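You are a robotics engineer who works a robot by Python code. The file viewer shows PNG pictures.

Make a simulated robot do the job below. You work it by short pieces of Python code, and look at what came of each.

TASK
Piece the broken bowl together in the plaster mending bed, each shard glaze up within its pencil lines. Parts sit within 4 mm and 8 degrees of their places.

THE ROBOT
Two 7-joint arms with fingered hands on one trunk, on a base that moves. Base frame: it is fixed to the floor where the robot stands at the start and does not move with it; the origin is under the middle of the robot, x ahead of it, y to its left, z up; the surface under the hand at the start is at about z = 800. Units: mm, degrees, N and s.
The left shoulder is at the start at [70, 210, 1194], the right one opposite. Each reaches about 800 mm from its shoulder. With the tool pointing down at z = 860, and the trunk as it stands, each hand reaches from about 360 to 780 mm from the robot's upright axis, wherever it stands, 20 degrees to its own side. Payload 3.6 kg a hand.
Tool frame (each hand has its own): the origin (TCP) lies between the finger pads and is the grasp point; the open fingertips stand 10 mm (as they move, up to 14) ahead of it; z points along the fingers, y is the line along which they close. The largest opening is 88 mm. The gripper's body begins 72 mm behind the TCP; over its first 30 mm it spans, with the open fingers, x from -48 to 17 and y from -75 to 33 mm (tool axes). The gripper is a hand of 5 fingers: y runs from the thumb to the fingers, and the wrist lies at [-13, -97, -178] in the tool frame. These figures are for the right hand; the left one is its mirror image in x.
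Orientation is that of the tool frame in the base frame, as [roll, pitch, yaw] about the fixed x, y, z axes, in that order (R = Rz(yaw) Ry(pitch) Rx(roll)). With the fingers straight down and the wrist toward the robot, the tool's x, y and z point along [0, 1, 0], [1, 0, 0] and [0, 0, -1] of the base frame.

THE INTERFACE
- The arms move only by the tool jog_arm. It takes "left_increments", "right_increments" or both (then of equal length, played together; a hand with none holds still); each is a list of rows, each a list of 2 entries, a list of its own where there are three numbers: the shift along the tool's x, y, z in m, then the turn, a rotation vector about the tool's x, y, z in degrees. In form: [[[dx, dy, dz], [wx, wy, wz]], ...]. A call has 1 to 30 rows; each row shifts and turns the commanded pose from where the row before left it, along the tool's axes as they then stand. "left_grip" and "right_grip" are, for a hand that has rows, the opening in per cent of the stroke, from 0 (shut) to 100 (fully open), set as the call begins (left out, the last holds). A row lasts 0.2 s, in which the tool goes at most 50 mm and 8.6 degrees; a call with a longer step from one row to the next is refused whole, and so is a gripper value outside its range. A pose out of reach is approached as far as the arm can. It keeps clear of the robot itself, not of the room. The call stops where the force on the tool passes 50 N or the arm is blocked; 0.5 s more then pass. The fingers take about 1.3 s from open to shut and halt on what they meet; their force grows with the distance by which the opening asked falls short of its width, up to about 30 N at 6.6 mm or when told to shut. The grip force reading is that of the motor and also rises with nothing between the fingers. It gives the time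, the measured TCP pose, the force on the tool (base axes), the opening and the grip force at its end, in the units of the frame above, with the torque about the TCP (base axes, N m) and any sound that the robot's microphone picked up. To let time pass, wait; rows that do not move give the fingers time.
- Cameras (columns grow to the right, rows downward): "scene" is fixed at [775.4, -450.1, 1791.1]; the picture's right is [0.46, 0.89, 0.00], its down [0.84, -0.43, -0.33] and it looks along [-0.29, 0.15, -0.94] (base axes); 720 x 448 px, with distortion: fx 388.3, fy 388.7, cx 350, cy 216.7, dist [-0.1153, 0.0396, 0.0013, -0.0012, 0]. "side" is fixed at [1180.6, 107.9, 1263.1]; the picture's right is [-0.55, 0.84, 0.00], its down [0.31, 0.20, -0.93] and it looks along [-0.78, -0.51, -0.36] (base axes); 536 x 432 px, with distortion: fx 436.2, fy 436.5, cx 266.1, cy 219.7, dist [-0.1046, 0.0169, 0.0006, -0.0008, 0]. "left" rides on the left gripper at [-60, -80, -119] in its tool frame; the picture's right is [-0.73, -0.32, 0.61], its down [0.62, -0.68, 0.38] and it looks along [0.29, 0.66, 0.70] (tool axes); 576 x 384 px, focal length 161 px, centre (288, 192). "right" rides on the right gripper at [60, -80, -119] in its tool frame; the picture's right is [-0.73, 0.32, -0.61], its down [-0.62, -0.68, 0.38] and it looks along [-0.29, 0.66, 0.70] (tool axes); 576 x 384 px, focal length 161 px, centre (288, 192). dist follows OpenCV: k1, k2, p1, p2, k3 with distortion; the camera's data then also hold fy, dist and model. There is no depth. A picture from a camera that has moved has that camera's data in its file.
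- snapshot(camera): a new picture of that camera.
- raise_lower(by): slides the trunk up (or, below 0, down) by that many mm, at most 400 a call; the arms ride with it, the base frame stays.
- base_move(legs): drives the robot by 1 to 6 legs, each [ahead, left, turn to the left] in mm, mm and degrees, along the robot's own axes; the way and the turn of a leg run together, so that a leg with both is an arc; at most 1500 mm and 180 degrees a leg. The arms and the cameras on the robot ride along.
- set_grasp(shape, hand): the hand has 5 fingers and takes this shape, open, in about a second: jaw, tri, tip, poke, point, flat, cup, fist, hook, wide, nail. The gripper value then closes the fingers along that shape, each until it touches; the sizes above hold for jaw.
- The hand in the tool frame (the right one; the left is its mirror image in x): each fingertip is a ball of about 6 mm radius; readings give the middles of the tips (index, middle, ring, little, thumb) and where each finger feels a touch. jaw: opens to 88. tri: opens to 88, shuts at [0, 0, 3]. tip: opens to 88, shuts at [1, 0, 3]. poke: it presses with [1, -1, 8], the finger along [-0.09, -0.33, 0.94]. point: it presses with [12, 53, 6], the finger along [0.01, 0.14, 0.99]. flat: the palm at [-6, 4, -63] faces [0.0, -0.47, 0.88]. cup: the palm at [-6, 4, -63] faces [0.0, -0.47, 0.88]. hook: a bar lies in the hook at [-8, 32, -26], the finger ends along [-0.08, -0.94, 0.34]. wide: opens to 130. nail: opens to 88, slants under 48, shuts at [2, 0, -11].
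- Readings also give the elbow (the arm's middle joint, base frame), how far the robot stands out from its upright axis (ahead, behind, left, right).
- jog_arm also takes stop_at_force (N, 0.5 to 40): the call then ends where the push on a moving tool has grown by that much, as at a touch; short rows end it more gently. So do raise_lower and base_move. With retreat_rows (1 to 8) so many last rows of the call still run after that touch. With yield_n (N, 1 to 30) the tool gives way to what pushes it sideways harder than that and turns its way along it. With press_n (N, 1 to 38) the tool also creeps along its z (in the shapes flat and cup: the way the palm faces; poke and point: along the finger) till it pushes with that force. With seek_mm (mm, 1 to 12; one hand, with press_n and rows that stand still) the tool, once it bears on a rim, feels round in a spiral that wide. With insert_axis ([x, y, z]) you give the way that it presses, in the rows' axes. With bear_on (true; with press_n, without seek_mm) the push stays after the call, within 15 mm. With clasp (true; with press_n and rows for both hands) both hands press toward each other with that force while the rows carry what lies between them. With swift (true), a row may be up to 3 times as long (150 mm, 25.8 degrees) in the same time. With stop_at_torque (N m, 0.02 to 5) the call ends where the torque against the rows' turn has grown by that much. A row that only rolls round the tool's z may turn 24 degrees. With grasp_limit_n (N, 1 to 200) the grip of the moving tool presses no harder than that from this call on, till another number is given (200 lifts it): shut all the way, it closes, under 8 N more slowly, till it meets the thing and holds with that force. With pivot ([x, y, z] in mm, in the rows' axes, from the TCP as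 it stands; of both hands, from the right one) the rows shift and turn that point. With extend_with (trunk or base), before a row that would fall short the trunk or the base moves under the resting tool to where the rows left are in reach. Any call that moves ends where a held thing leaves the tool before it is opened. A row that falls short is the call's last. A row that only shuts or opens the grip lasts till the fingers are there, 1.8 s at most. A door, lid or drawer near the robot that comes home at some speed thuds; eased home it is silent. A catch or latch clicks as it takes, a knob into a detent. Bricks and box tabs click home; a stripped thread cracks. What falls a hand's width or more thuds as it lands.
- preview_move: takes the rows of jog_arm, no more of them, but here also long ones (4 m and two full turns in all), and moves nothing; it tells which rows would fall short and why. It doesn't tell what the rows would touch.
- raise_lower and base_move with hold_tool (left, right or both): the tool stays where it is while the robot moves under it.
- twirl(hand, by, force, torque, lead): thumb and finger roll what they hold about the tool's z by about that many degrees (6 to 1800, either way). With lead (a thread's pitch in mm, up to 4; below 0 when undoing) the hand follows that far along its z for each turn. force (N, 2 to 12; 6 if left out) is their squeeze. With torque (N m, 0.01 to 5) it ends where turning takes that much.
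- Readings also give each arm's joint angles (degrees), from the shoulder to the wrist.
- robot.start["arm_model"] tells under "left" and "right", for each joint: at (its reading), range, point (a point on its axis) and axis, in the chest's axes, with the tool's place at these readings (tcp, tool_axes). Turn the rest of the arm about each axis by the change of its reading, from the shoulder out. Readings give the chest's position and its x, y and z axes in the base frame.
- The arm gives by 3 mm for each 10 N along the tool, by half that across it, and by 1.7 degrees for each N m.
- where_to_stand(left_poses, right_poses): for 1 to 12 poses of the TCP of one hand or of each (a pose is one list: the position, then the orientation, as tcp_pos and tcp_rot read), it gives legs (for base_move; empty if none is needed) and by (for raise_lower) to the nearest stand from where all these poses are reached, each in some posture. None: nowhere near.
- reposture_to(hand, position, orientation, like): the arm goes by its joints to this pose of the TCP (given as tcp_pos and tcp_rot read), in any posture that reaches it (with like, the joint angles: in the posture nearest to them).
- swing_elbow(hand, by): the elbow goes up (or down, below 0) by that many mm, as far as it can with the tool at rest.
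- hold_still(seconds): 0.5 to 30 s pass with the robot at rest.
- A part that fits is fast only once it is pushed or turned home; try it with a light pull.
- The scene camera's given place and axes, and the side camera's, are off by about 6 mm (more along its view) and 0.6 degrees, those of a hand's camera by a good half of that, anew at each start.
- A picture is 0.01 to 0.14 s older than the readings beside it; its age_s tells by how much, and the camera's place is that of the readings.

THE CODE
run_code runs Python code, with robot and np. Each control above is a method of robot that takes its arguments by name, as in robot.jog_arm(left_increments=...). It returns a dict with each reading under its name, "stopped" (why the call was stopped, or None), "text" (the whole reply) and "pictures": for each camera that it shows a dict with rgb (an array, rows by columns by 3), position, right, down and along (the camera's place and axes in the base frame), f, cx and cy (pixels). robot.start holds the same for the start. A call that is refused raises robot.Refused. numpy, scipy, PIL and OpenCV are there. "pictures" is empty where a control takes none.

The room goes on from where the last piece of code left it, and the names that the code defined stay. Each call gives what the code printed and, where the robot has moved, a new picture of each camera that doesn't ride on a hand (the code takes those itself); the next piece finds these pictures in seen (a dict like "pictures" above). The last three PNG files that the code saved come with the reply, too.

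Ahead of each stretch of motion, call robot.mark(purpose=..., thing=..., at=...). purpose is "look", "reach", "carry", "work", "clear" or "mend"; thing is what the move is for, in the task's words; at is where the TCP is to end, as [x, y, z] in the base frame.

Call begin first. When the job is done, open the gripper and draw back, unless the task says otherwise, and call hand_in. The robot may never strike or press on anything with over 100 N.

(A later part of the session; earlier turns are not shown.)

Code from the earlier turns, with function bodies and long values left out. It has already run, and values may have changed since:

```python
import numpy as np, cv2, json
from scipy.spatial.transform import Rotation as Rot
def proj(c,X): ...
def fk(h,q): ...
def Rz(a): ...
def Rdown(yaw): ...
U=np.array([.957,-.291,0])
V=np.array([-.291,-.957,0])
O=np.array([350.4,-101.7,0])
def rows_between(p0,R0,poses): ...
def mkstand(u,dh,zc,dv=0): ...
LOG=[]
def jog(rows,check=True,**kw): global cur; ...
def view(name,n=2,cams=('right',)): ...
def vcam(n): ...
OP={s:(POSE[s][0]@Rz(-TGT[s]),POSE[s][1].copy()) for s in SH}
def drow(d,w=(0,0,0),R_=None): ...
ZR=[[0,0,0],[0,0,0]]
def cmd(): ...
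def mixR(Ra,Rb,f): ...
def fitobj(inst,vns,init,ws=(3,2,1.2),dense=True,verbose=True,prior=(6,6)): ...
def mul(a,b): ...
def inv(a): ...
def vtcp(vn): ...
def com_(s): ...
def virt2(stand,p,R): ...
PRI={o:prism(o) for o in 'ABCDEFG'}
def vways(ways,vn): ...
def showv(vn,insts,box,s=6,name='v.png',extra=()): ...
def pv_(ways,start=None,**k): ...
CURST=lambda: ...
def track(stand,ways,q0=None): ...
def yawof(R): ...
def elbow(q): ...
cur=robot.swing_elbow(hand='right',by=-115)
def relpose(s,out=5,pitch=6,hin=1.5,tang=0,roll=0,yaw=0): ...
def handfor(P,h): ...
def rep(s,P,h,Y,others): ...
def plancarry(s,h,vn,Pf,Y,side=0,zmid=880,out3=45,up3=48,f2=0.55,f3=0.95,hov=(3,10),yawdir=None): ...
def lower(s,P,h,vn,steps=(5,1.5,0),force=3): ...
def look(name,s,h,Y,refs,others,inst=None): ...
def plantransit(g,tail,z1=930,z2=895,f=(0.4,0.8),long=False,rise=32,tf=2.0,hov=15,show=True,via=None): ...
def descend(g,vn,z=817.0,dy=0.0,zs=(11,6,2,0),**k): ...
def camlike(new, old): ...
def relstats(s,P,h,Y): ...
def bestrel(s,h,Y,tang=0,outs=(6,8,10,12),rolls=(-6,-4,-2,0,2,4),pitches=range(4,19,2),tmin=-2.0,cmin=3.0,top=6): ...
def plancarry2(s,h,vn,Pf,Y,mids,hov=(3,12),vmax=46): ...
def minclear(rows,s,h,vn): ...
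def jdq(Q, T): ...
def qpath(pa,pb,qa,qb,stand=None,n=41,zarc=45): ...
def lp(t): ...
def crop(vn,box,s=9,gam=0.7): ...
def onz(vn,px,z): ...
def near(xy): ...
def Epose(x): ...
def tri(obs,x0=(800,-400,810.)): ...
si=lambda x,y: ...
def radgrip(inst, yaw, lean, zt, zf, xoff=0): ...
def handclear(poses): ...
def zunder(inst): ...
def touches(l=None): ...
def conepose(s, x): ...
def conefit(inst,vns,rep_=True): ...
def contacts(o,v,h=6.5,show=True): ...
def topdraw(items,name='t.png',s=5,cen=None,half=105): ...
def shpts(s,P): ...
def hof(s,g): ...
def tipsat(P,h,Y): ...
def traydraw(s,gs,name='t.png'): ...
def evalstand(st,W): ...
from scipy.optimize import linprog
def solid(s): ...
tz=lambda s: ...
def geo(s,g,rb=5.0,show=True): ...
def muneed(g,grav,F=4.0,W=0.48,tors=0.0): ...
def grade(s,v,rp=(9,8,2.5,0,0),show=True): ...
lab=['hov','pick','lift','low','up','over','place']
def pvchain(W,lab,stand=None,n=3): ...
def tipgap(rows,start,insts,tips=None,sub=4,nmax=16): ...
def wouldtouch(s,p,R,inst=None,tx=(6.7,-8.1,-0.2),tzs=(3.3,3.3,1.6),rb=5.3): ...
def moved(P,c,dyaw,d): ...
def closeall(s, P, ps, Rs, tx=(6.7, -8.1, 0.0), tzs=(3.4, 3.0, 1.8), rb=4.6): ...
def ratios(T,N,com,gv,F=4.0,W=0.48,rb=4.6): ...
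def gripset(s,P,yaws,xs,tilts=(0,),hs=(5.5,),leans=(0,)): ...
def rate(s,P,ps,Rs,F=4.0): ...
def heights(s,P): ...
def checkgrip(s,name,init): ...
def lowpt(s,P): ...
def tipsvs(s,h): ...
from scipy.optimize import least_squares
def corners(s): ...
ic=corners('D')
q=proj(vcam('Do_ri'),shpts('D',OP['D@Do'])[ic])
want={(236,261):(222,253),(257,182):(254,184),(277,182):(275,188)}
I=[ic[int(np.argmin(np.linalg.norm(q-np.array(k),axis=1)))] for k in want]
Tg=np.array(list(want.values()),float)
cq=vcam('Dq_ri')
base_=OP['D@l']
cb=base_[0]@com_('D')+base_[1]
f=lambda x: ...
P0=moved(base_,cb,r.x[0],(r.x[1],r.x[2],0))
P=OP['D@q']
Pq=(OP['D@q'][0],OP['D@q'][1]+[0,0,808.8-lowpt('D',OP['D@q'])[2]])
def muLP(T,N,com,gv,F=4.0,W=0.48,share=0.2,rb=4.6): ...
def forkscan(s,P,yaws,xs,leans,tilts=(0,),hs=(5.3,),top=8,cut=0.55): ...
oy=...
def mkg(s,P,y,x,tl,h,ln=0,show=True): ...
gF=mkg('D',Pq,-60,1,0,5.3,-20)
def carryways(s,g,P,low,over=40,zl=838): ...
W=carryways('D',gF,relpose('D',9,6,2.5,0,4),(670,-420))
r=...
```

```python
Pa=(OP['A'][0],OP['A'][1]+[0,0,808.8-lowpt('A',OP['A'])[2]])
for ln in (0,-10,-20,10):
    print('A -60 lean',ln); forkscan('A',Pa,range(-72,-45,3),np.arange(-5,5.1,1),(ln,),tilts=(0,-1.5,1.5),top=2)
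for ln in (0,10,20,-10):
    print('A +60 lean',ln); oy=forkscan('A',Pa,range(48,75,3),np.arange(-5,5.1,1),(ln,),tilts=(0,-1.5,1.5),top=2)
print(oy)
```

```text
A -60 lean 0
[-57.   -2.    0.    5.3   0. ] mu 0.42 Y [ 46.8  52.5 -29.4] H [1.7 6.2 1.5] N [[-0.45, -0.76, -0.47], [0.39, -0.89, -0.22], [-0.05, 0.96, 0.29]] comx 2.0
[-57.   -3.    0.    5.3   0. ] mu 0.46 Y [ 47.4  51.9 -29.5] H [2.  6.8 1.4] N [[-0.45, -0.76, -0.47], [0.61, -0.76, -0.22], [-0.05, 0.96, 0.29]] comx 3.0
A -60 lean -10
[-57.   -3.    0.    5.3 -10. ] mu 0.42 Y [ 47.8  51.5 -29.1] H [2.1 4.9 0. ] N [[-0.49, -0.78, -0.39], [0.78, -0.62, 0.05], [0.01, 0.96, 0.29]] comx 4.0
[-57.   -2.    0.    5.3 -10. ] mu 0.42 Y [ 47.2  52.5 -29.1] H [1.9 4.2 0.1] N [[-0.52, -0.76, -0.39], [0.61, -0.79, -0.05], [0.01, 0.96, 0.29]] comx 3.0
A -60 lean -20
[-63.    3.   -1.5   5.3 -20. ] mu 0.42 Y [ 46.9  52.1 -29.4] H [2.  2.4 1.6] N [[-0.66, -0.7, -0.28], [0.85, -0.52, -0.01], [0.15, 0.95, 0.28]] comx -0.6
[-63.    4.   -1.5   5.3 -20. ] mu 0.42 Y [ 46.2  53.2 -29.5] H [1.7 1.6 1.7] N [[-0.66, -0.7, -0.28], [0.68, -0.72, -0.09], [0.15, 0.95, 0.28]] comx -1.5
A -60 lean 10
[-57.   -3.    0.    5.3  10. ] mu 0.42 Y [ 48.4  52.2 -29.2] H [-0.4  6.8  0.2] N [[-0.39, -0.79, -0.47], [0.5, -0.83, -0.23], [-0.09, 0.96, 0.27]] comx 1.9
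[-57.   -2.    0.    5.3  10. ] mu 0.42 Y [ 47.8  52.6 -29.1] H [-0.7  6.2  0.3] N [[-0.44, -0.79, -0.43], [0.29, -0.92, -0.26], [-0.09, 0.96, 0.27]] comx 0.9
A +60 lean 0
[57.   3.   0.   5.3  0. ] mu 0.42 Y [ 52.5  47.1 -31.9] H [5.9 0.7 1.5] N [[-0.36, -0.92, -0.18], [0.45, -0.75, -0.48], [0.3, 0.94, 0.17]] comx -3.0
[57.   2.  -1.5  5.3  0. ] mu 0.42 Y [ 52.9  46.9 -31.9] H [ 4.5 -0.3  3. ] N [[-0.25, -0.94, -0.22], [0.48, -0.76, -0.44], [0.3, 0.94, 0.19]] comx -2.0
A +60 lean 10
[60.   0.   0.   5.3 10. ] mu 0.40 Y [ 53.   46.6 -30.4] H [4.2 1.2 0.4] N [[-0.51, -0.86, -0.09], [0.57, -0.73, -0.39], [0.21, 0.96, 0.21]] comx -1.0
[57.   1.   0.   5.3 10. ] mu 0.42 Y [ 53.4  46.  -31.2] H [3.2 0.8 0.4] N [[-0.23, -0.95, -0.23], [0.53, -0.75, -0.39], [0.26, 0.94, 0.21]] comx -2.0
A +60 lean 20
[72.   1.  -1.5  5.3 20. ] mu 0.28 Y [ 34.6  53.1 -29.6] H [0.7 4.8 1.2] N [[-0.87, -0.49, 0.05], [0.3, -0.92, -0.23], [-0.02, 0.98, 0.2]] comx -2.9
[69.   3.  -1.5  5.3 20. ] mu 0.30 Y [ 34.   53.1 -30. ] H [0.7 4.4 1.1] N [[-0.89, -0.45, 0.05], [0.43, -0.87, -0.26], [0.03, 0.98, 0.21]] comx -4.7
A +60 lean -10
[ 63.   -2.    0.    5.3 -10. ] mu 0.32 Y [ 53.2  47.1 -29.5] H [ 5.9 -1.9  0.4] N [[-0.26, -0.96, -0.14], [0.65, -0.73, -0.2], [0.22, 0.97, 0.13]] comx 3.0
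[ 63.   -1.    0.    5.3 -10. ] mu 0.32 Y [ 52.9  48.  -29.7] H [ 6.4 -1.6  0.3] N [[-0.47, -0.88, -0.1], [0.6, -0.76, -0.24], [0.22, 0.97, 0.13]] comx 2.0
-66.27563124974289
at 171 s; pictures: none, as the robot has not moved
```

```python
GA={}
for v in ((-62,2,-1.5,5.3,-20),(-58,-1.5,-1,5.3,-10),(-57,-2,0,5.3,0),(62,0,-1,5.3,15)):
    g=mkg('A',Pa,*v); GA[v]=g
    bestrel('A',g['hand'],g['Y'],outs=(6,8,10),rolls=(-6,-4,-2,0,2,4,6),pitches=range(2,17,2),top=2)
    WA=carryways('A',g,relpose('A',9,6,2.5,0,4 if v[0]<0 else -4),(670,-480))
    for zc in (1340,1280,1220,1160,1100):
        row=[]
        for u in (-20,40,100,160,220,272):
            r=evalstand(mkstand(u,84,zc),WA); row.append('  . ' if r is None else '%4.0f'%r[0])
        print(zc,' '.join(row))
```

```text
A (-62, 2, -1.5, 5.3, -20) p [ 309.44 -482.55  818.75] yaw -127.8 Y [ 37.03  41.83 -39.43] H [1.99 2.39 1.48] N [[-0.64, -0.71, -0.29], [0.87, -0.5, -0.01], [0.13, 0.95, 0.28]] mu 0.42000000000000004 ball h [ 5.4 10.9  7.3]
out,pitch,hin,roll (8, 4, 2.5, 6) tips -1.9 low 1.4 hi 4.8 com [ 6.01 -0.31 10.01] drop 6.4
out,pitch,hin,roll (10, 4, 2.5, 6) tips -1.8 low 1.5 hi 4.9 com [ 8.01 -0.31 11.23] drop 6.4
1340   .    .    11   11    6    6
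1280   .    10    8    6    1   . 
1220   .     8    7    6    6   10
1160   14    9    7    5    5    8
1100   15    9    7   11   12   10
A (-58, -1.5, -1, 5.3, -10) p [ 307.24 -480.97  818.03] yaw -124.1 Y [ 37.06  42.18 -39.62] H [1.86 4.26 1.69] N [[-0.54, -0.74, -0.4], [0.66, -0.75, -0.03], [0.02, 0.95, 0.3]] mu 0.44 ball h [5.4 8.4 6.8]
out,pitch,hin,roll (10, 6, 2.5, 6) tips -1.9 low 1.3 hi 5.0 com [ 6.98 -0.31 12.45] drop 8.2
out,pitch,hin,roll (8, 8, 2.5, 6) tips -1.2 low 1.1 hi 5.0 com [ 3.91 -0.31 12.42] drop 10.0
1340   .    18   15   16   14   13
1280   .    10   10    9    9    9
1220   10    5    6    6    9    9
1160    8    6    5    4    8   11
1100   10    7   10   12    9    8
A (-57, -2, 0, 5.3, 0) p [ 306.94 -480.74  817.5 ] yaw -123.3 Y [ 36.7   42.4  -39.55] H [1.68 6.22 1.49] N [[-0.45, -0.76, -0.47], [0.39, -0.89, -0.22], [-0.05, 0.96, 0.29]] mu 0.42000000000000004 ball h [5.3 5.7 6.9]
out,pitch,hin,roll (8, 6, 2.5, 6) tips -1.9 low 1.3 hi 4.9 com [ 4.98 -0.31 11.24] drop 8.2
out,pitch,hin,roll (10, 6, 2.5, 6) tips -1.8 low 1.3 hi 5.0 com [ 6.98 -0.31 12.45] drop 8.2
1340   .    19   19   20   19   17
1280   12   13    5    7    9   12
1220   12    8    7    7    6    5
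1160   12    4    5    8   12    7
1100    8    4    5    5   11    6
A (62, 0, -1, 5.3, 15) p [ 323.58 -474.12  818.51] yaw -4.5 Y [ 41.45  38.14 -39.8 ] H [4.33 1.61 1.15] N [[-0.91, -0.4, 0.1], [0.6, -0.73, -0.34], [0.16, 0.96, 0.23]] mu 0.54 ball h [8.9 5.4 7.3]
out,pitch,hin,roll (10, 6, 2.5, -6) tips -1.9 low 1.4 hi 4.7 com [ 7.15  0.3  12.23] drop 7.9
out,pitch,hin,roll (8, 8, 2.5, -6) tips -1.1 low 1.4 hi 4.7 com [ 4.09  0.3  12.21] drop 9.7
1340   .    .    .    .    .    . 
1280   .    .    .    .    .    . 
1220   .    .    .    .    .    . 
1160   .    .    .    .    .    . 
1100   .    .    .    .    .    .
at 171 s; pictures: none, as the robot has not moved
```

```python
import re
def fullchain(W,stand,sign=1,zh=850):
    st=cmd(); cs=CURST(); p1=np.r_[W[0][0][:2],zh]
    L=[(np.r_[st[0][:2],zh],st[1])]; lb=['up']
    s2=(np.asarray(stand[0])[:2],stand[1],stand[2])
    L.append(virt2((s2[0],s2[1],cs[2]),*L[0])); lb.append('base')
    L.append(virt2(s2,*L[0])); lb.append('trunk')
    y0=yawof(st[1]); y1=yawof(W[0][1]); d=(y1-y0)%360
    if sign<0: d-=360
    Tl=Rdown(y1).T@W[0][1]
    for f in (0.25,0.5,0.75):
        L.append(virt2(s2,L[0][0]*(1-f)+p1*f,Rdown(y0+d*f)@mixR(np.eye(3),Tl,f))); lb.append('r%.2f'%f)
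    L+=[virt2(s2,*w) for w in W]; lb+=lab
    t=pv_(L).replace('\n',' '); m=re.search(r'row ([\d, ]+)\(',t)
    w,mg,qa,qb=track(cs,[st]+L,np.array(cur['right_joint angles']))
    return t[:150]+(' => '+','.join(lb[int(x)-1] for x in m.group(1).replace(',',' ').split()) if m else '')+' | model err %.0f margin %.0f'%(w[0],mg[0])+str(qb[0].round())
for u,zc in ((272,1160),(272,1220),(200,1160),(200,1240),(140,1160),(140,1220),(140,1280),(80,1250)):
    sd=mkstand(u,84,zc); sd=(np.array(CURST()[0])+(u-272)*np.array([np.cos(np.radians(-23)),np.sin(np.radians(-23))]),CURST()[1],zc)
    for sg in (1,-1): print(u,zc,sg,fullchain(W,sd,sg))
```

```text
272 1160 1 every row is in reach | model err 65 margin 0[-45.  59.  40. 107. 118. -66. -54.]
272 1160 -1 right hand would fall short: row 5, 6, 7, 8, 9, 10, 11, 12, 13 (row 5: joint 5, 6 at its end (1 is at the shoulder); short by 3.0 mm and 9.0 degrees;  => r0.50,r0.75,hov,pick,lift,low,up,over,place | model err 237 margin 0[ 117.   25.  132.  105. -102.  -81.  172.]
272 1220 1 every row is in reach | model err 5 margin 0[-40.  59.  28. 100. 118. -62. -62.]
272 1220 -1 right hand would fall short: row 5, 6, 7, 8, 9, 10, 11, 12, 13 (row 5: joint 3, 6 at its end (1 is at the shoulder); short by 1.0 mm and 12.0 degrees; => r0.50,r0.75,hov,pick,lift,low,up,over,place | model err 299 margin 0[107.  30. 140. 100. -98. -81. 172.]
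200 1160 1 right hand would fall short: row 7, 8, 9, 10 (row 7: joint 1, 7 at its end (1 is at the shoulder); short by 1.0 mm and 4.0 degrees; another posture of => hov,pick,lift,low | model err 119 margin 0[ 126.   37.  147.   96. -114.  -68. -138.]
200 1160 -1 right hand would fall short: row 5, 6, 7, 8, 9, 10, 11, 12, 13 (row 5: joint 5, 6 at its end (1 is at the shoulder); short by 3.0 mm and 16.0 degrees; => r0.50,r0.75,hov,pick,lift,low,up,over,place | model err 226 margin 0[114.  21. 137.  94. -98. -81. 172.]
200 1240 1 every row is in reach | model err 0 margin 2[-13.  67.  -2.  87. 124. -57. -66.]
200 1240 -1 right hand would fall short: row 5, 6, 7, 8, 9, 10, 11, 12, 13 (row 5: joint 3, 6 at its end (1 is at the shoulder); short by 1.0 mm and 21.0 degrees; => r0.50,r0.75,hov,pick,lift,low,up,over,place | model err 232 margin 0[102.  27. 146.  87. -93. -81. 172.]
140 1160 1 right hand would fall short: row 10 (row 10: joint 1, 7 at its end (1 is at the shoulder); short by 118.0 mm and 3.0 degrees; another posture of the a => low | model err 56 margin 0[ 115.   27.  147.   84. -102.  -77. -132.]
140 1160 -1 right hand would fall short: row 5, 6, 7, 8, 9, 10, 11, 12, 13 (row 5: joint 5, 6 at its end (1 is at the shoulder); short by 2.0 mm and 25.0 degrees; => r0.50,r0.75,hov,pick,lift,low,up,over,place | model err 241 margin 0[111.  20. 140.  82. -96. -81. 172.]
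140 1220 1 every row is in reach | model err 7 margin 0[ 12.  65. -21.  77. 122. -60. -62.]
140 1220 -1 right hand would fall short: row 5, 6, 7, 8, 9, 10, 11, 12, 13 (row 5: joint 3, 6 at its end (1 is at the shoulder); short by 2.0 mm and 26.0 degrees; => r0.50,r0.75,hov,pick,lift,low,up,over,place | model err 209 margin 0[102.  23. 146.  78. -92. -81. 172.]
140 1280 1 every row is in reach | model err 0 margin 8[ 14.  58. -23.  67. 120. -61. -70.]
140 1280 -1 right hand would fall short: row 5, 6, 7, 8, 9, 10, 11, 12, 13 (row 5: joint 3, 6 at its end (1 is at the shoulder); short by 3.0 mm and 34.0 degrees; => r0.50,r0.75,hov,pick,lift,low,up,over,place | model err 229 margin 0[ 90.  24. 147.  67. -89. -81. 172.]
80 1250 1 every row is in reach | model err 0 margin 8[ 34.  54. -35.  55. 120. -65. -69.]
80 1250 -1 right hand would fall short: row 5, 6, 7, 8, 9, 10, 11, 12, 13 (row 5: joint 3, 6 at its end (1 is at the shoulder); short by 3.0 mm and 41.0 degrees; => r0.50,r0.75,hov,pick,lift,low,up,over,place | model err 242 margin 0[ 92.  22. 147.  57. -88. -81. 172.]
at 171 s; pictures: scene, side
```

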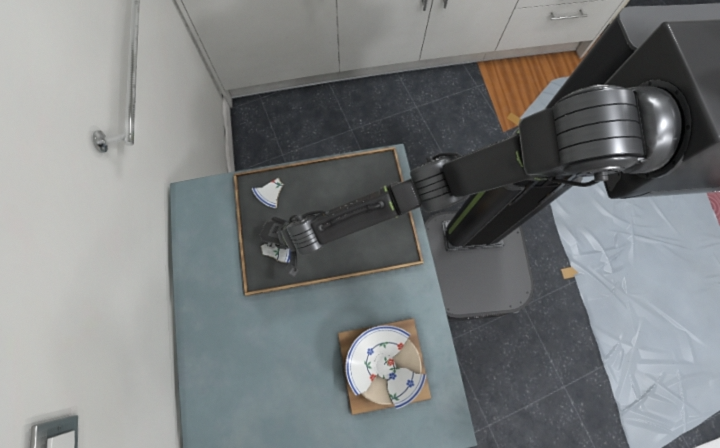

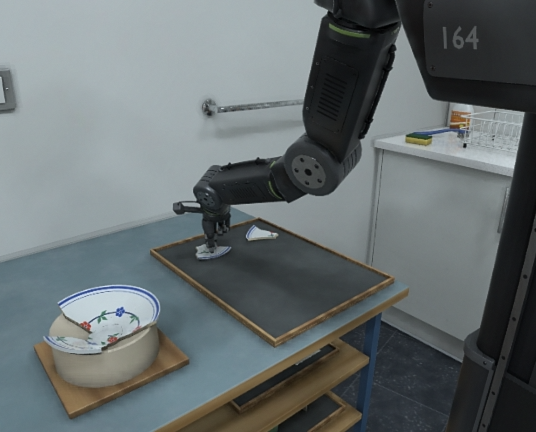

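```python
def stages(W,stand,zh=850):
    st=cmd(); cs=CURST(); p1=np.r_[W[0][0][:2],zh]
    L=[(np.r_[st[0][:2],zh],st[1])]; lb=['up']; s2=stand
    L.append(virt2((s2[0],s2[1],cs[2]),*L[0])); lb.append('base')
    L.append(virt2(s2,*L[0])); lb.append('trunk')
    y0=yawof(st[1]); y1=yawof(W[0][1]); d=(y1-y0)%360; Tl=Rdown(y1).T@W[0][1]
    for f in (0.25,0.5,0.75):
        L.append(virt2(s2,L[0][0]*(1-f)+p1*f,Rdown(y0+d*f)@mixR(np.eye(3),Tl,f))); lb.append('r%.2f'%f)
    L+=[virt2(s2,*w) for w in W]; lb+=lab
    q=np.array(cur['right_joint angles']); prev=st
    for w,l in zip(L,lb):
        e,mg,qa,qb=track(cs,[prev,w],q); q=qb[0]; prev=w
        Pp=fk('right',q[None])[3][0]
        print('%6s err %.0f mg %3.0f'%(l,e[0],mg[0]),q.round(),'elbow z %.0f'%(Pp[3][2]+stand[2]))
def mk2(u,zc,v=-345): return (O[:2]+u*U[:2]+v*V[:2],CURST()[1],zc)
for u,zc in ((130,1280),(100,1290),(160,1290)):
    print(u,zc,fullchain(W,mk2(u,zc))); stages(W,mk2(u,zc))
```

```text
130 1280 every row is in reach | model err 0 margin 7[ 16.  57. -24.  68. 118. -60. -68.]
    up err 0 mg  28 [-15.  19.  72.  65. -10. -53.  54.] elbow z 1006
  base err 0 mg  23 [  3.  19.  65.  62. -29. -58.  62.] elbow z 1000
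 trunk err 0 mg   8 [ 10.  15.  74.  85. -31. -73.  43.] elbow z 997
 r0.25 err 0 mg  10 [  9.  13.  81.  89.  -9. -66.  -5.] elbow z 992
 r0.50 err 0 mg  16 [ -9.  18.  74.  86.  26. -65. -35.] elbow z 1000
 r0.75 err 0 mg  18 [-30.  30.  62.  76.  67. -58. -70.] elbow z 1055
   hov err 0 mg  12 [ -37.   44.   54.   58.   99.  -69. -115.] elbow z 1108
  pick err 0 mg  14 [ -32.   47.   45.   48.  104.  -65. -123.] elbow z 1104
  lift err 0 mg  17 [ -38.   48.   45.   53.  108.  -63. -120.] elbow z 1117
   low err 0 mg  18 [-37.  46.  27.  91.  87. -43. -82.] elbow z 1104
    up err 0 mg  20 [-32.  59.  27.  86. 108. -61. -72.] elbow z 1141
  over err 0 mg  20 [ 13.  60. -19.  75. 117. -61. -62.] elbow z 1130
 place err 0 mg  21 [ 16.  57. -26.  68. 120. -59. -69.] elbow z 1120
100 1290 every row is in reach | model err 0 margin 10[ 25.  51. -28.  58. 115. -63. -70.]
    up err 0 mg  28 [-15.  19.  72.  65. -10. -53.  54.] elbow z 1016
  base err 0 mg  22 [  8.  19.  64.  59. -33. -59.  64.] elbow z 1014
 trunk err 0 mg  10 [ 15.  14.  73.  81. -36. -71.  45.] elbow z 1012
 r0.25 err 0 mg  13 [ 13.  12.  79.  86. -13. -63.  -3.] elbow z 1005
 r0.50 err 0 mg  18 [ -4.  17.  73.  84.  21. -63. -36.] elbow z 1006
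 r0.75 err 0 mg  18 [-24.  30.  60.  75.  62. -58. -68.] elbow z 1054
   hov err 0 mg  14 [ -31.   45.   50.   57.   96.  -67. -114.] elbow z 1110
  pick err 0 mg  16 [ -26.   47.   41.   46.  102.  -63. -122.] elbow z 1107
  lift err 0 mg  19 [ -32.   49.   41.   52.  106.  -61. -119.] elbow z 1120
   low err 0 mg  20 [-31.  50.  19.  87.  88. -39. -80.] elbow z 1116
    up err 0 mg  23 [-23.  62.  16.  81. 110. -58. -73.] elbow z 1152
  over err 0 mg  18 [ 23.  55. -25.  66. 115. -63. -63.] elbow z 1132
 place err 0 mg  19 [ 25.  52. -30.  58. 118. -62. -71.] elbow z 1121
160 1290 every row is in reach | model err 0 margin 8[  6.  57. -16.  73. 118. -59. -69.]
    up err 0 mg  28 [-15.  19.  72.  65. -10. -53.  54.] elbow z 1016
  base err 0 mg  23 [ -1.  19.  67.  64. -25. -58.  60.] elbow z 1009
 trunk err 0 mg   9 [  4.  15.  74.  84. -26. -72.  44.] elbow z 1003
 r0.25 err 0 mg  10 [ -1.  14.  78.  88.  -1. -64.   1.] elbow z 1000
 r0.50 err 0 mg  17 [-21.  20.  69.  84.  35. -58. -30.] elbow z 1028
 r0.75 err 0 mg  24 [-35.  31.  62.  73.  74. -55. -74.] elbow z 1077
   hov err 0 mg  11 [ -38.   44.   55.   55.  101.  -70. -121.] elbow z 1120
  pick err 0 mg  13 [ -33.   46.   46.   43.  106.  -67. -129.] elbow z 1115
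  lift err 0 mg  15 [ -39.   47.   46.   49.  110.  -65. -126.] elbow z 1127
   low err 0 mg  16 [-40.  42.  31.  91.  89. -44. -88.] elbow z 1109
    up err 0 mg  18 [-37.  55.  32.  87. 108. -63. -75.] elbow z 1145
  over err 0 mg  20 [  3.  62. -13.  79. 118. -59. -63.] elbow z 1142
 place err 0 mg  22 [  7.  58. -18.  73. 119. -59. -70.] elbow z 1126
at 171 s; pictures: scene, side
```

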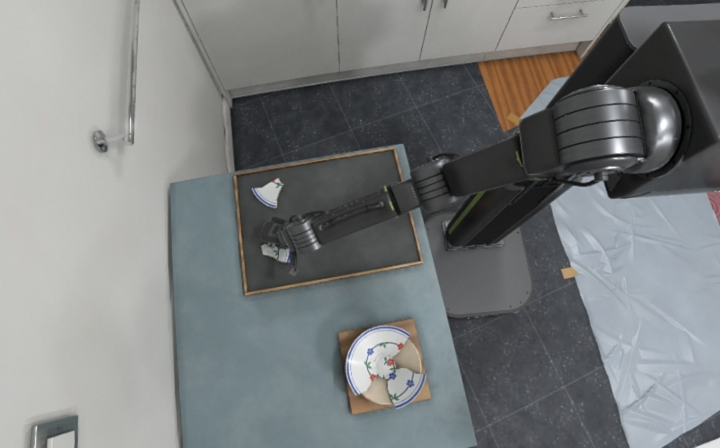

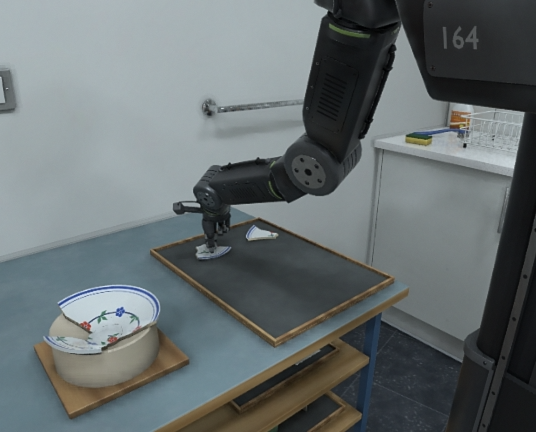

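```python
sd=mk2(120,1290); b=np.array(cur['robot x, y, heading']); d=Rz(-b[2])[:2,:2]@(sd[0]-b[:2]); print(d)
robot.mark(purpose='mend',thing='shard D, which slid back onto the tray',at=[float(x) for x in gF['p']])
jog([drow([0,0,12]),drow([0,0,18])])
r=robot.base_move(legs=[[float(d[0]),float(d[1]),0.0]],hold_tool='right'); cur=r; LOG.append(r); print(r['stopped'],r['robot x, y, heading'],r['right_tcp_pos'],r['right_tcp_rot'],r['right_joint angles'],r['time'])
if not r['stopped']:
    r=robot.raise_lower(by=float(1290-r['chest position'][2]),hold_tool='right'); cur=r; LOG.append(r); print(r['stopped'],r['chest position'],r['right_tcp_pos'],r['right_tcp_rot'],r['right_joint angles'],r['time'])
print(cmd())
```

```text
[-150.74  -15.48]
t 172.1 stop stopped in row 1 (right hand): the held thing left the tool; the commanded pose is now the measured one pos [460.4, -509.7, 825.5] rot [179.2, 0.0, -49.8] F [0.3, -0.4, 0.0] T [-0.01, -0.02, 0.03] w 0.0 ff 3.9
   tips [[6.8, 2.0, 3.8], [-6.6, 2.2, 3.7], [-0.2, -4.4, 2.9]] q [-14.1, 20.4, 71.2, 57.7, -11.0, -47.3, 55.8] chest [709.8, 147.9, 1383.3]
    right joints allow a turn about the tool's z of [50.0, -40.0]
    stopped in row 1 (right hand) the held thing left the tool; the commanded pose is now the measured one
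None [565.3, 195.4, -23.1] [457.7, -511.9, 825.5] [179.2, -0.1, -49.9] [3.2, 21.5, 61.0, 54.1, -28.3, -54.6, 67.8] 176.0
None [566.6, 193.3, 1292.7] [459.1, -510.2, 825.7] [179.2, -0.1, -49.9] [0.5, 18.2, 63.2, 78.0, -23.1, -72.0, 56.7] 178.2
(array([ 457.78, -510.67,  825.09]), array([[ 0.64, -0.76, -0.01],
       [-0.76, -0.64, -0.01],
       [ 0.  ,  0.01, -1.  ]]))
at 178 s; pictures: scene, side
```

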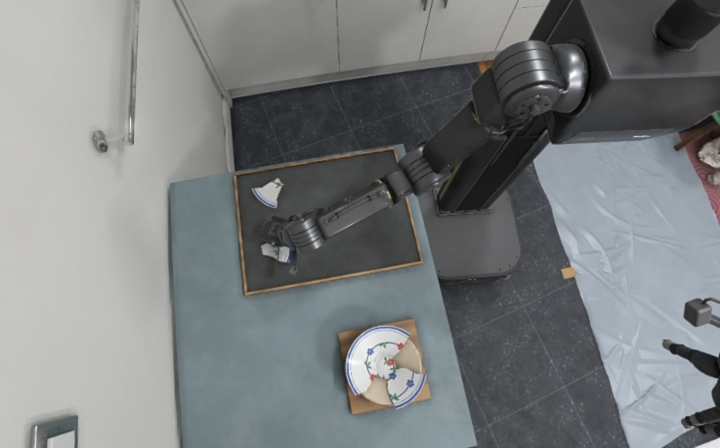

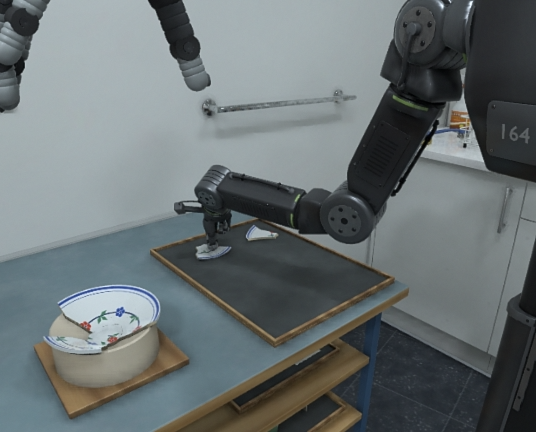

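```python
view('Dr'); fitobj('D@r',['Dr_ri'],OP['D@q']); P=OP['D@r']
print(P[0]@com_('D')+P[1], OP['D@q'][0]@com_('D')+OP['D@q'][1], np.degrees(Rot.from_matrix(P[0]@OP['D@q'][0].T).as_rotvec()), lowpt('D',P), vtcp('Dr_ri')[0])
showv('Dr_ri',['D@r'],(200,140,370,320),s=4)
Pr_=(P[0],P[1]+[0,0,808.8-lowpt('D',P)[2]])
gF=mkg('D',Pr_,-60,1,0,5.3,-20)
st=cmd(); y0=yawof(st[1]); y1=yawof(gF['R']); d=(y1-y0)%360; Tl=Rdown(y1).T@gF['R']
ways=[(st[0]+[0,0,14],st[1])]
n=20
for i in range(1,n+1):
    f=i/n; z=848 if f<0.85 else 848-(f-0.85)/0.15*8
    ways.append((np.r_[st[0][:2]*(1-f)+gF['p'][:2]*f,z],Rdown(y0+d*f)@mixR(np.eye(3),Tl,f**2)))
rows=rows_between(*st,ways); print(max(np.linalg.norm(r[1]) for r in rows))
W=carryways('D',gF,relpose('D',9,6,2.5,0,4),(670,-420))
print(pv_(ways+W[1:]))
```

```text
D@r edges {'Dr_ri': 62} dense ['Dr_ri'] sd [0.13 0.03 0.23 0.25 0.25 0.09]
[ 466.24 -512.45  812.5 ] [ 466.82 -512.83  812.69] [ 0.27 -0.11 -0.03] [ 472.75 -482.58  807.9 ] [ 458.06 -509.1   825.7 ]
D (-60, 1, 0, 5.3, -20) p [ 474.44 -509.84  819.59] yaw 11.4 Y [ 39.18  43.84 -41.51] H [2.63 3.09 0.9 ] N [[-0.59, -0.76, -0.29], [0.77, -0.63, -0.04], [0.19, 0.94, 0.28]] mu 0.44 ball h [ 5.3 10.7  9.1]
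7.810344922218316
every row is in reach
at 178 s; pictures: scene, side, v.png
```

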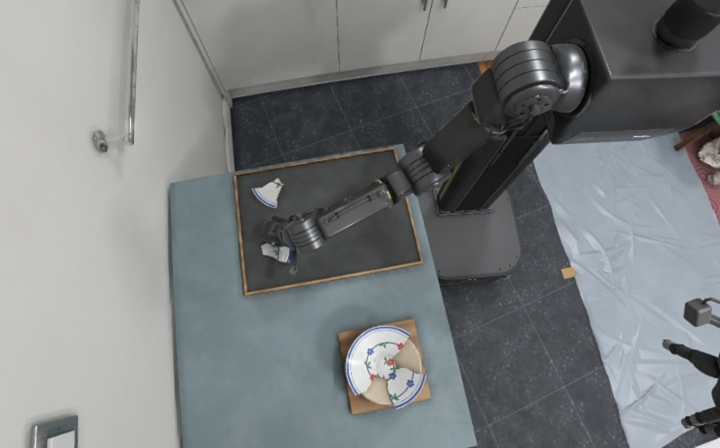

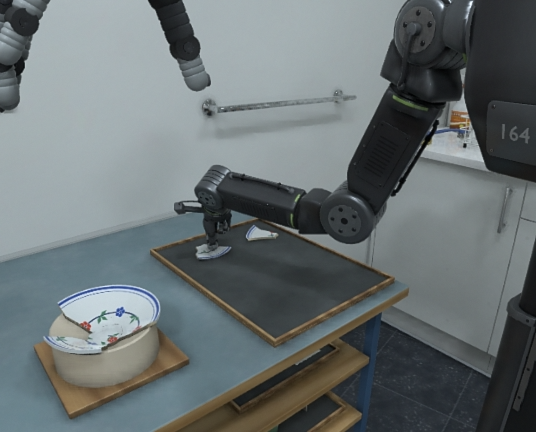

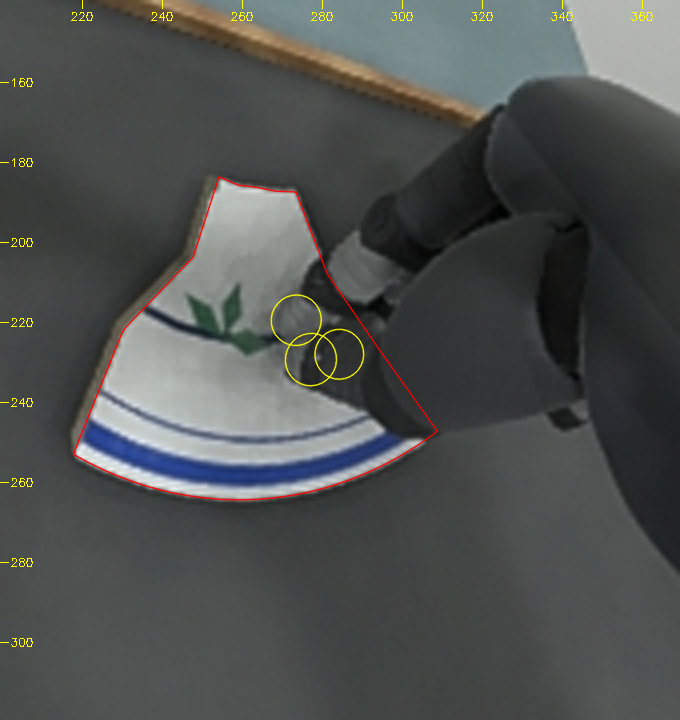

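```python
robot.mark(purpose='reach',thing='shard D on the tray',at=[float(x) for x in gF['p']])
jog(rows,right_grip=97)
view('Ds'); fitobj('D@s',['Ds_ri'],OP['D@r'],ws=(6,4,3,2,1.2)); P=OP['D@s']
print(P[0]@com_('D')+P[1], np.degrees(Rot.from_matrix(P[0]@OP['D@r'][0].T).as_rotvec()), lowpt('D',P), vtcp('Ds_ri')[0], cmd()[0])
showv('Ds_ri',['D@s'],(190,130,370,320),s=4)
```

```text
t 183.0 stop None pos [473.4, -510.7, 840.3] rot [-179.9, 20.1, 101.3] F [-0.1, -0.3, 0.1] T [0.0, 0.02, 0.0] w 80.3 ff 0.0
   tips [[6.7, 47.5, 2.3], [-6.8, 47.8, 3.5], [0.0, -49.5, 0.1]] q [-28.0, 42.3, 53.9, 53.4, 91.2, -70.1, -118.8] chest [566.1, 192.3, 1292.9]
    right joints allow a turn about the tool's z of [300.0, -90.0]
D@s edges {'Ds_ri': 64} dense ['Ds_ri'] sd [0.18 0.13 0.25 0.21 0.2  0.1 ]
[ 466.88 -512.38  813.34] [1.27 1.08 0.63] [ 476.98 -483.59  809.23] [ 475.23 -509.27  840.91] [ 474.49 -509.66  840.23]
at 183 s; pictures: scene, side, v.png
```

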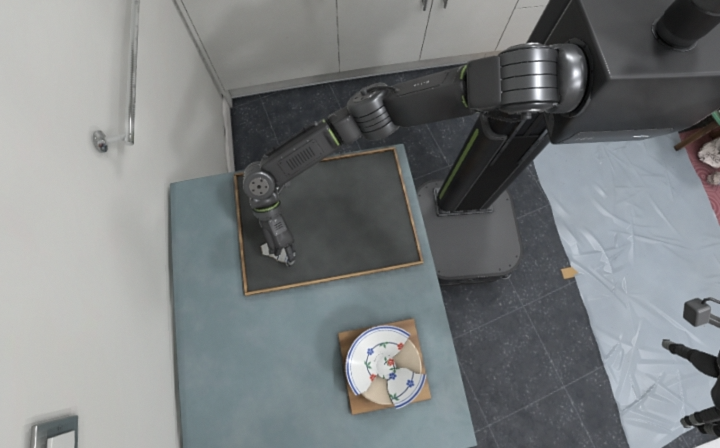

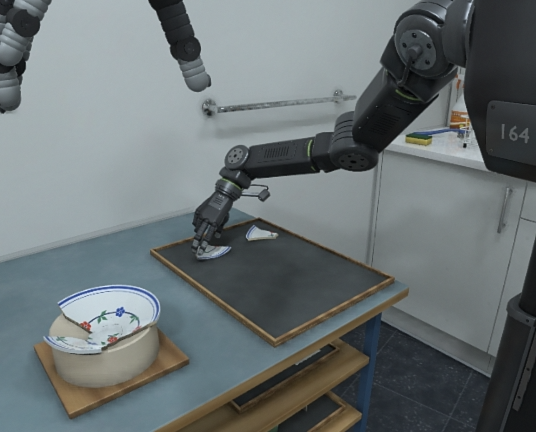

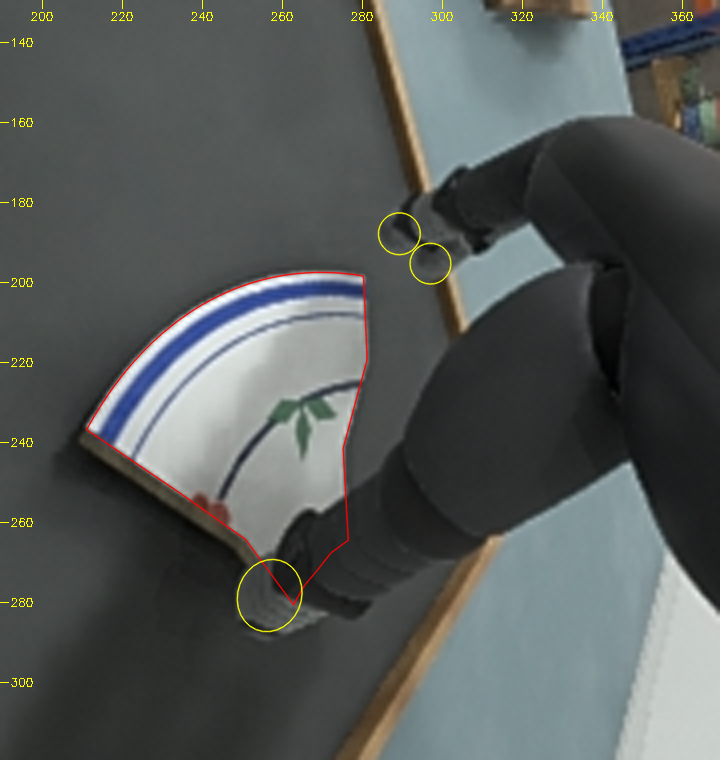

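```python
P=OP['D@s']; zt=lowpt('D',P)[2]
# average the tilt with the earlier fits (the shard rests the same way), keep this view's position
Rav=Rot.from_matrix([P[0],Rz(0.6)@OP['D@r'][0],Rz(0.6)@OP['D@q'][0],P[0]]).mean().as_matrix(); cP=P[0]@com_('D')+P[1]
Ps=(Rav,cP-Rav@com_('D')); zt=lowpt('D',Ps)[2]; print(zt); dzv=zt-808.8; Ps=(Ps[0],Ps[1]-[0,0,dzv])
closeall.__defaults__=((6.9,-7.4,0.0),(3.7,3.2,2.3),4.6)
for ln,tl in ((-16,-1.5),(-16,-2.5),(-20,-2),(-12,-2)):
  print(ln,tl)
  for y in (-57,-60,-63):
    for x in (-2,0,2):
        g=mkg('D',Ps,y,x,tl,6.9,ln,show=False)
        B=g['T']@g['R'].T+g['p']
        print('  ',y,x,'mu %.2f'%g['mu'],'Y',g['Y'].round(1),'H',g['H'].round(1),g['N'].round(2).tolist(),'comx %.1f'%g['com_t'][0],(B[:,2]-808.8).round(1))
```

```text
808.9629287127528
-16 -1.5
   -57 -2 mu 0.50 Y [ 40.   43.9 -42. ] H [0.5 1.7 2. ] [[-0.53, -0.77, -0.36], [0.8, -0.6, -0.03], [0.13, 0.93, 0.33]] comx 3.6 [ 6.7 11.2  7.9]
   -57 0 mu 0.50 Y [ 38.8  45.5 -42.2] H [0.  0.3 2.2] [[-0.56, -0.74, -0.36], [0.45, -0.87, -0.19], [0.13, 0.93, 0.33]] comx 1.8 [ 6.6 11.2  7.9]
   -57 2 mu 0.50 Y [ 37.8  46.3 -42.1] H [-0.5 -0.7  2.4] [[-0.58, -0.77, -0.27], [0.07, -0.99, -0.14], [0.13, 0.93, 0.33]] comx -0.0 [ 6.6 11.3  7.9]
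   -60 -2 mu 0.52 Y [ 41.7  41.5 -41.6] H [1.3 1.7 2.2] [[-0.54, -0.77, -0.35], [0.77, -0.63, -0.02], [0.18, 0.93, 0.32]] comx 3.6 [ 6.7 11.1  7.9]
   -60 0 mu 0.50 Y [ 40.3  43.6 -41.9] H [0.7 1.7 2.4] [[-0.57, -0.74, -0.35], [0.77, -0.63, -0.02], [0.18, 0.93, 0.32]] comx 1.8 [ 6.7 11.2  7.9]
   -60 2 mu 0.50 Y [ 39.   45.4 -42.2] H [0.2 0.9 2.6] [[-0.6, -0.72, -0.35], [0.58, -0.81, -0.11], [0.18, 0.93, 0.32]] comx -0.0 [ 6.6 11.2  7.9]
   -63 -2 mu 0.54 Y [ 43.3  39.4 -41.4] H [2.1 1.7 2.3] [[-0.58, -0.74, -0.34], [0.74, -0.67, -0.01], [0.23, 0.92, 0.31]] comx 3.6 [ 6.7 11.1  7.9]
   -63 0 mu 0.54 Y [ 42.   41.4 -41.7] H [1.5 1.7 2.5] [[-0.58, -0.74, -0.34], [0.74, -0.67, -0.01], [0.23, 0.92, 0.31]] comx 1.8 [ 6.7 11.1  7.9]
   -63 2 mu 0.52 Y [ 40.7  43.4 -42. ] H [0.9 1.7 2.7] [[-0.61, -0.72, -0.34], [0.74, -0.67, -0.01], [0.23, 0.92, 0.31]] comx -0.0 [ 6.7 11.2  7.8]
-16 -2.5
   -57 -2 mu 0.52 Y [ 40.2  44.2 -42.2] H [0.1 1.1 3.2] [[-0.53, -0.76, -0.38], [0.8, -0.6, -0.04], [0.13, 0.93, 0.35]] comx 3.5 [ 7.1 11.7  6.9]
   -57 0 mu 0.52 Y [ 39.   45.8 -42.4] H [-0.4 -0.3  3.4] [[-0.58, -0.76, -0.29], [0.44, -0.88, -0.16], [0.13, 0.93, 0.35]] comx 1.7 [ 7.  11.7  6.9]
   -57 2 mu 0.52 Y [ 38.   46.5 -42.3] H [-0.9 -1.3  3.6] [[-0.6, -0.78, -0.19], [0.04, -1.0, -0.04], [0.13, 0.93, 0.35]] comx -0.2 [ 7.  11.7  6.8]
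   -60 -2 mu 0.54 Y [ 41.9  41.7 -41.8] H [0.8 1.2 3.4] [[-0.54, -0.76, -0.37], [0.77, -0.63, -0.03], [0.18, 0.92, 0.34]] comx 3.5 [ 7.1 11.5  6.9]
   -60 0 mu 0.52 Y [ 40.5  43.8 -42.2] H [0.3 1.2 3.6] [[-0.57, -0.74, -0.37], [0.77, -0.63, -0.03], [0.18, 0.92, 0.34]] comx 1.7 [ 7.1 11.6  6.9]
   -60 2 mu 0.52 Y [ 39.2  45.7 -42.5] H [-0.3  0.3  3.8] [[-0.61, -0.73, -0.31], [0.58, -0.81, -0.13], [0.18, 0.92, 0.34]] comx -0.2 [ 7.  11.7  6.8]
   -63 -2 mu 0.56 Y [ 43.5  39.7 -41.6] H [1.6 1.2 3.6] [[-0.58, -0.74, -0.35], [0.74, -0.67, -0.02], [0.23, 0.92, 0.32]] comx 3.5 [ 7.2 11.4  6.9]
   -63 0 mu 0.56 Y [ 42.3  41.6 -41.9] H [1.  1.2 3.8] [[-0.58, -0.74, -0.35], [0.74, -0.67, -0.02], [0.23, 0.92, 0.32]] comx 1.7 [ 7.1 11.5  6.8]
   -63 2 mu 0.54 Y [ 40.9  43.6 -42.3] H [0.5 1.2 4. ] [[-0.61, -0.71, -0.35], [0.74, -0.67, -0.02], [0.23, 0.92, 0.32]] comx -0.2 [ 7.1 11.6  6.8]
-20 -2
   -57 -2 mu 0.50 Y [ 40.1  43.9 -42. ] H [0.5 0.5 2.2] [[-0.55, -0.76, -0.33], [0.8, -0.59, -0.09], [0.15, 0.93, 0.33]] comx 4.0 [ 6.7 12.2  7.7]
   -57 0 mu 0.50 Y [ 38.9  45.6 -42.2] H [ 0.  -0.7  2.4] [[-0.58, -0.74, -0.33], [0.48, -0.87, -0.07], [0.15, 0.93, 0.33]] comx 2.2 [ 6.7 12.3  7.7]
   -57 2 mu 0.50 Y [ 37.9  46.3 -42.1] H [-0.4 -1.7  2.6] [[-0.59, -0.77, -0.24], [0.1, -0.99, 0.07], [0.15, 0.93, 0.33]] comx 0.5 [ 6.6 12.3  7.7]
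   -60 -2 mu 0.52 Y [ 41.8  41.4 -41.6] H [1.3 0.5 2.3] [[-0.56, -0.76, -0.32], [0.77, -0.63, -0.08], [0.2, 0.93, 0.32]] comx 4.0 [ 6.8 12.1  7.7]
   -60 0 mu 0.50 Y [ 40.4  43.5 -42. ] H [0.7 0.5 2.5] [[-0.59, -0.74, -0.32], [0.77, -0.63, -0.08], [0.2, 0.93, 0.32]] comx 2.2 [ 6.7 12.2  7.7]
   -60 2 mu 0.50 Y [ 39.1  45.4 -42.3] H [ 0.2 -0.   2.7] [[-0.62, -0.72, -0.32], [0.64, -0.76, -0.13], [0.2, 0.93, 0.32]] comx 0.5 [ 6.7 12.2  7.7]
   -63 -2 mu 0.54 Y [ 43.4  39.3 -41.4] H [2.1 0.5 2.5] [[-0.6, -0.74, -0.31], [0.74, -0.67, -0.07], [0.24, 0.92, 0.3]] comx 4.0 [ 6.8 12.   7.7]
   -63 0 mu 0.54 Y [ 42.2  41.3 -41.7] H [1.5 0.5 2.7] [[-0.6, -0.74, -0.31], [0.74, -0.67, -0.07], [0.24, 0.92, 0.3]] comx 2.2 [ 6.8 12.1  7.7]
   -63 2 mu 0.52 Y [ 40.9  43.2 -42.1] H [1.  0.5 2.9] [[-0.63, -0.72, -0.3], [0.74, -0.67, -0.07], [0.24, 0.92, 0.3]] comx 0.5 [ 6.7 12.2  7.7]
-12 -2
   -57 -2 mu 0.52 Y [ 40.   44.4 -42.2] H [0.4 2.3 3.4] [[-0.51, -0.76, -0.41], [0.71, -0.7, -0.04], [0.11, 0.93, 0.35]] comx 3.1 [ 6.8 10.4  6.8]
   -57 0 mu 0.52 Y [ 38.9  45.7 -42.3] H [-0.2  1.   3.5] [[-0.55, -0.75, -0.37], [0.37, -0.91, -0.21], [0.11, 0.93, 0.35]] comx 1.2 [ 6.7 10.4  6.8]
   -57 2 mu 0.52 Y [ 37.9  46.5 -42.2] H [-0.6 -0.1  3.7] [[-0.6, -0.75, -0.28], [0.01, -0.95, -0.31], [0.11, 0.93, 0.35]] comx -0.7 [ 6.7 10.4  6.8]
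   -60 -2 mu 0.52 Y [ 41.7  42.  -41.8] H [1.1 2.7 3.5] [[-0.54, -0.74, -0.4], [0.77, -0.63, 0.03], [0.16, 0.93, 0.34]] comx 3.1 [ 6.8 10.3  6.8]
   -60 0 mu 0.54 Y [ 40.3  44.1 -42.2] H [0.5 2.7 3.7] [[-0.54, -0.74, -0.4], [0.77, -0.63, 0.03], [0.16, 0.93, 0.34]] comx 1.2 [ 6.8 10.4  6.8]
   -60 2 mu 0.54 Y [ 39.   45.8 -42.4] H [-0.   1.5  3.9] [[-0.58, -0.72, -0.4], [0.48, -0.87, -0.13], [0.16, 0.93, 0.34]] comx -0.7 [ 6.7 10.4  6.8]
   -63 -2 mu 0.56 Y [ 43.3  39.9 -41.6] H [1.9 2.7 3.7] [[-0.55, -0.74, -0.39], [0.74, -0.67, 0.04], [0.2, 0.92, 0.33]] comx 3.1 [ 6.9 10.2  6.8]
   -63 0 mu 0.54 Y [ 42.   41.9 -42. ] H [1.3 2.7 3.9] [[-0.55, -0.74, -0.39], [0.74, -0.67, 0.04], [0.2, 0.92, 0.33]] comx 1.2 [ 6.8 10.3  6.8]
   -63 2 mu 0.60 Y [ 40.7  43.9 -42.3] H [0.7 2.7 4.1] [[-0.58, -0.71, -0.39], [0.74, -0.67, 0.04], [0.2, 0.92, 0.33]] comx -0.7 [ 6.8 10.3  6.7]
at 183 s; pictures: none, as the robot has not moved
```

```python
gF=mkg('D',Ps,-60,-0.7,-1.2,6.8,-16)
W=carryways('D',gF,relpose('D',9,6,2.5,0,4),(670,-420)); print(pv_(W[1:]))
ways=[(gF['p']+[0,0,dz+dzv],gF['R']) for dz in (13,8,4,1.5,0)]
jog(rows_between(*cmd(),vways(ways,'Ds_ri'))+[ZR],stop_at_force=2.5)
checkgrip('D','Dt',OP['D@s']); touches()
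showv('Dt_ri',['D@Dt'],(190,130,370,320),s=4)
```

```text
D (-60, -0.7, -1.2, 6.8, -16) p [ 475.4 -511.2  820. ] yaw 12.3 Y [ 40.72  42.76 -41.74] H [1.08 1.86 1.94] N [[-0.57, -0.74, -0.35], [0.77, -0.63, -0.01], [0.18, 0.93, 0.32]] mu 0.5 ball h [ 6.6 11.   8.2]
every row is in reach
t 184.6 stop None pos [474.8, -512.0, 819.4] rot [178.8, 16.1, 102.1] F [0.1, 0.2, -0.1] T [0.01, -0.01, -0.01] w 80.3 ff 0.0
   tips [[6.7, 47.5, 2.3], [-6.8, 47.8, 3.5], [0.0, -49.5, 0.1]] q [-21.3, 47.8, 47.4, 38.7, 94.3, -72.9, -124.7] chest [565.6, 192.3, 1289.2]
    right joints allow a turn about the tool's z of [270.0, -20.0]
D@Dt edges {'Dt_ri': 49} dense ['Dt_ri'] sd [0.18 0.1  0.22 0.22 0.2  0.1 ]
tcp [ 474.82 -512.08  819.92] rot [178.83  16.18 101.9 ] lowest 808.2 roll vs init [-0.78  0.32  0.12]
Y [ 41.76  41.57 -41.77] H [0.24 0.53 2.02] N [[-0.55, -0.76, -0.35], [0.77, -0.64, -0.03], [0.19, 0.93, 0.33]] ratio [0.78 1.21 0.52] com [ 3.12 -8.81  6.38]
touch offsets [None, None, None]
at 185 s; pictures: scene, side, v.png
```

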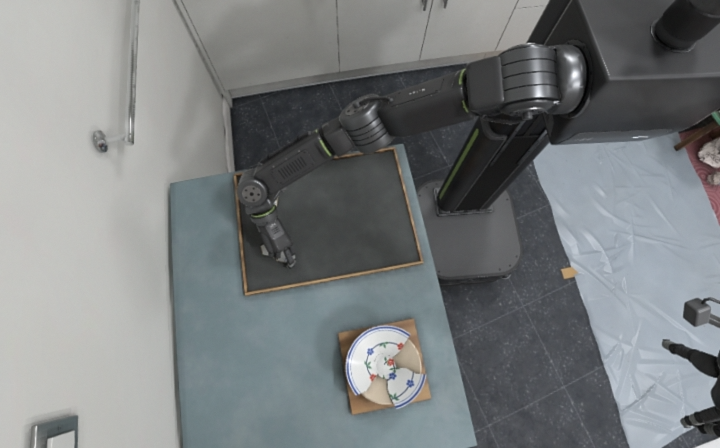

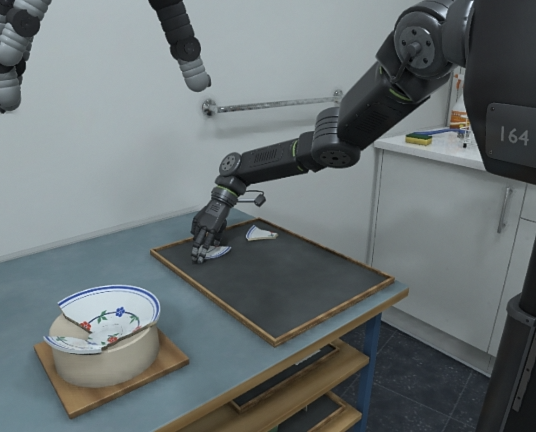

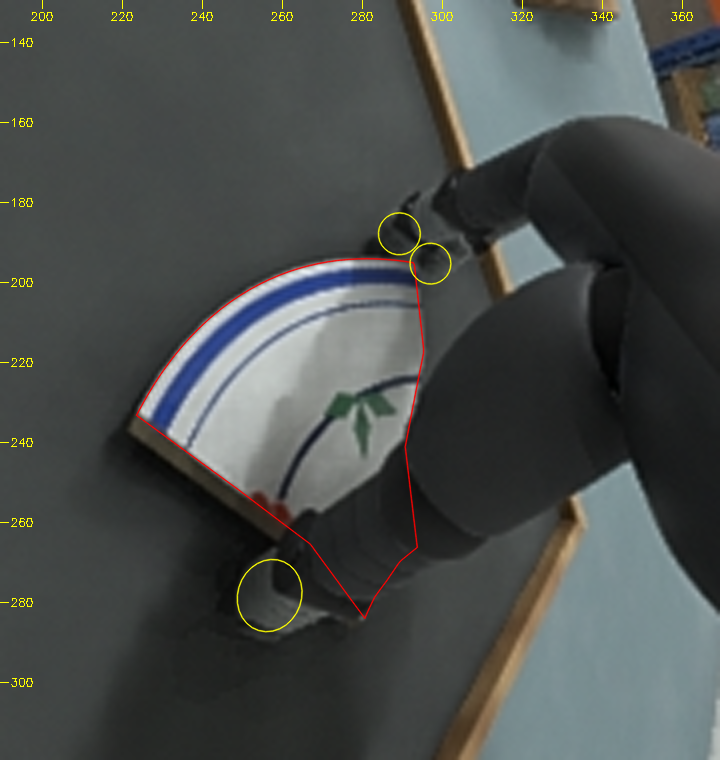

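```python
jog([drow([0,0,-1.0])],stop_at_force=2.5)
jog([ZR]*2,right_grip=0,grasp_limit_n=4); touches()
checkgrip('D','Du',OP['D@Dt']); hU=mul(inv(vtcp('Du_ri')[::-1]),OP['D@Du']); tipsvs('D',hU)
showv('Du_ri',['D@Du'],(190,130,370,320),s=4)
```

```text
t 185.1 stop None pos [474.5, -512.2, 818.9] rot [178.8, 16.1, 102.1] F [0.9, -0.5, -0.9] T [-0.02, -0.01, 0.01] w 80.3 ff 0.0
   tips [[6.7, 47.5, 2.3], [-6.8, 47.8, 3.5], [0.0, -49.5, 0.1]] q [-21.2, 47.9, 47.3, 38.4, 94.2, -72.9, -124.8] chest [565.6, 192.3, 1289.2]
    right joints allow a turn about the tool's z of [270.0, -20.0]
t 186.6 stop None pos [474.5, -512.3, 819.1] rot [178.8, 16.1, 102.1] F [-0.4, -0.3, 0.5] T [-0.02, 0.01, 0.01] w 72.8 ff 4.1
   tips [[6.4, 42.4, 4.5], [-8.6, 42.4, 4.1], [-0.3, -40.6, 1.2]] q [-21.2, 47.9, 47.3, 38.4, 94.2, -72.9, -124.8] chest [565.5, 192.4, 1289.2]
    left_mean force [-0.11, -0.3, -0.01]
    right_mean force [-0.15, -0.02, 0.27]
    right_touch [[4.7, 38.8, 2.1], [-3.5, 39.3, 3.2], None, None, [1.7, -35.7, 3.6]]
    right joints allow a turn about the tool's z of [270.0, -20.0]
touch offsets [[-2.5, -3.6, -0.9], [3.7, -3.1, 0.2], [1.7, 4.9, 0.6]]
D@Du edges {'Du_ri': 47} dense ['Du_ri'] sd [0.19 0.1  0.24 0.25 0.21 0.1 ]
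tcp [ 474.45 -512.42  819.68] rot [178.86  16.18 101.89] lowest 808.3 roll vs init [ 0.11 -0.18  0.33]
Y [ 43.56  42.5  -40.11] H [0.96 1.08 2.17] N [[-0.55, -0.76, -0.35], [0.77, -0.64, -0.02], [0.19, 0.93, 0.32]] ratio [0.77 1.19 0.51] com [ 3.52 -7.12  5.98]
d [3.73 5.48 5.46] H [2.15 1.91 1.15] N [[-0.55, -0.76, -0.35], [0.77, -0.64, -0.02], [0.19, 0.93, 0.32]] com [ 3.52 -7.12  5.98]
at 187 s; pictures: scene, side, v.png
```

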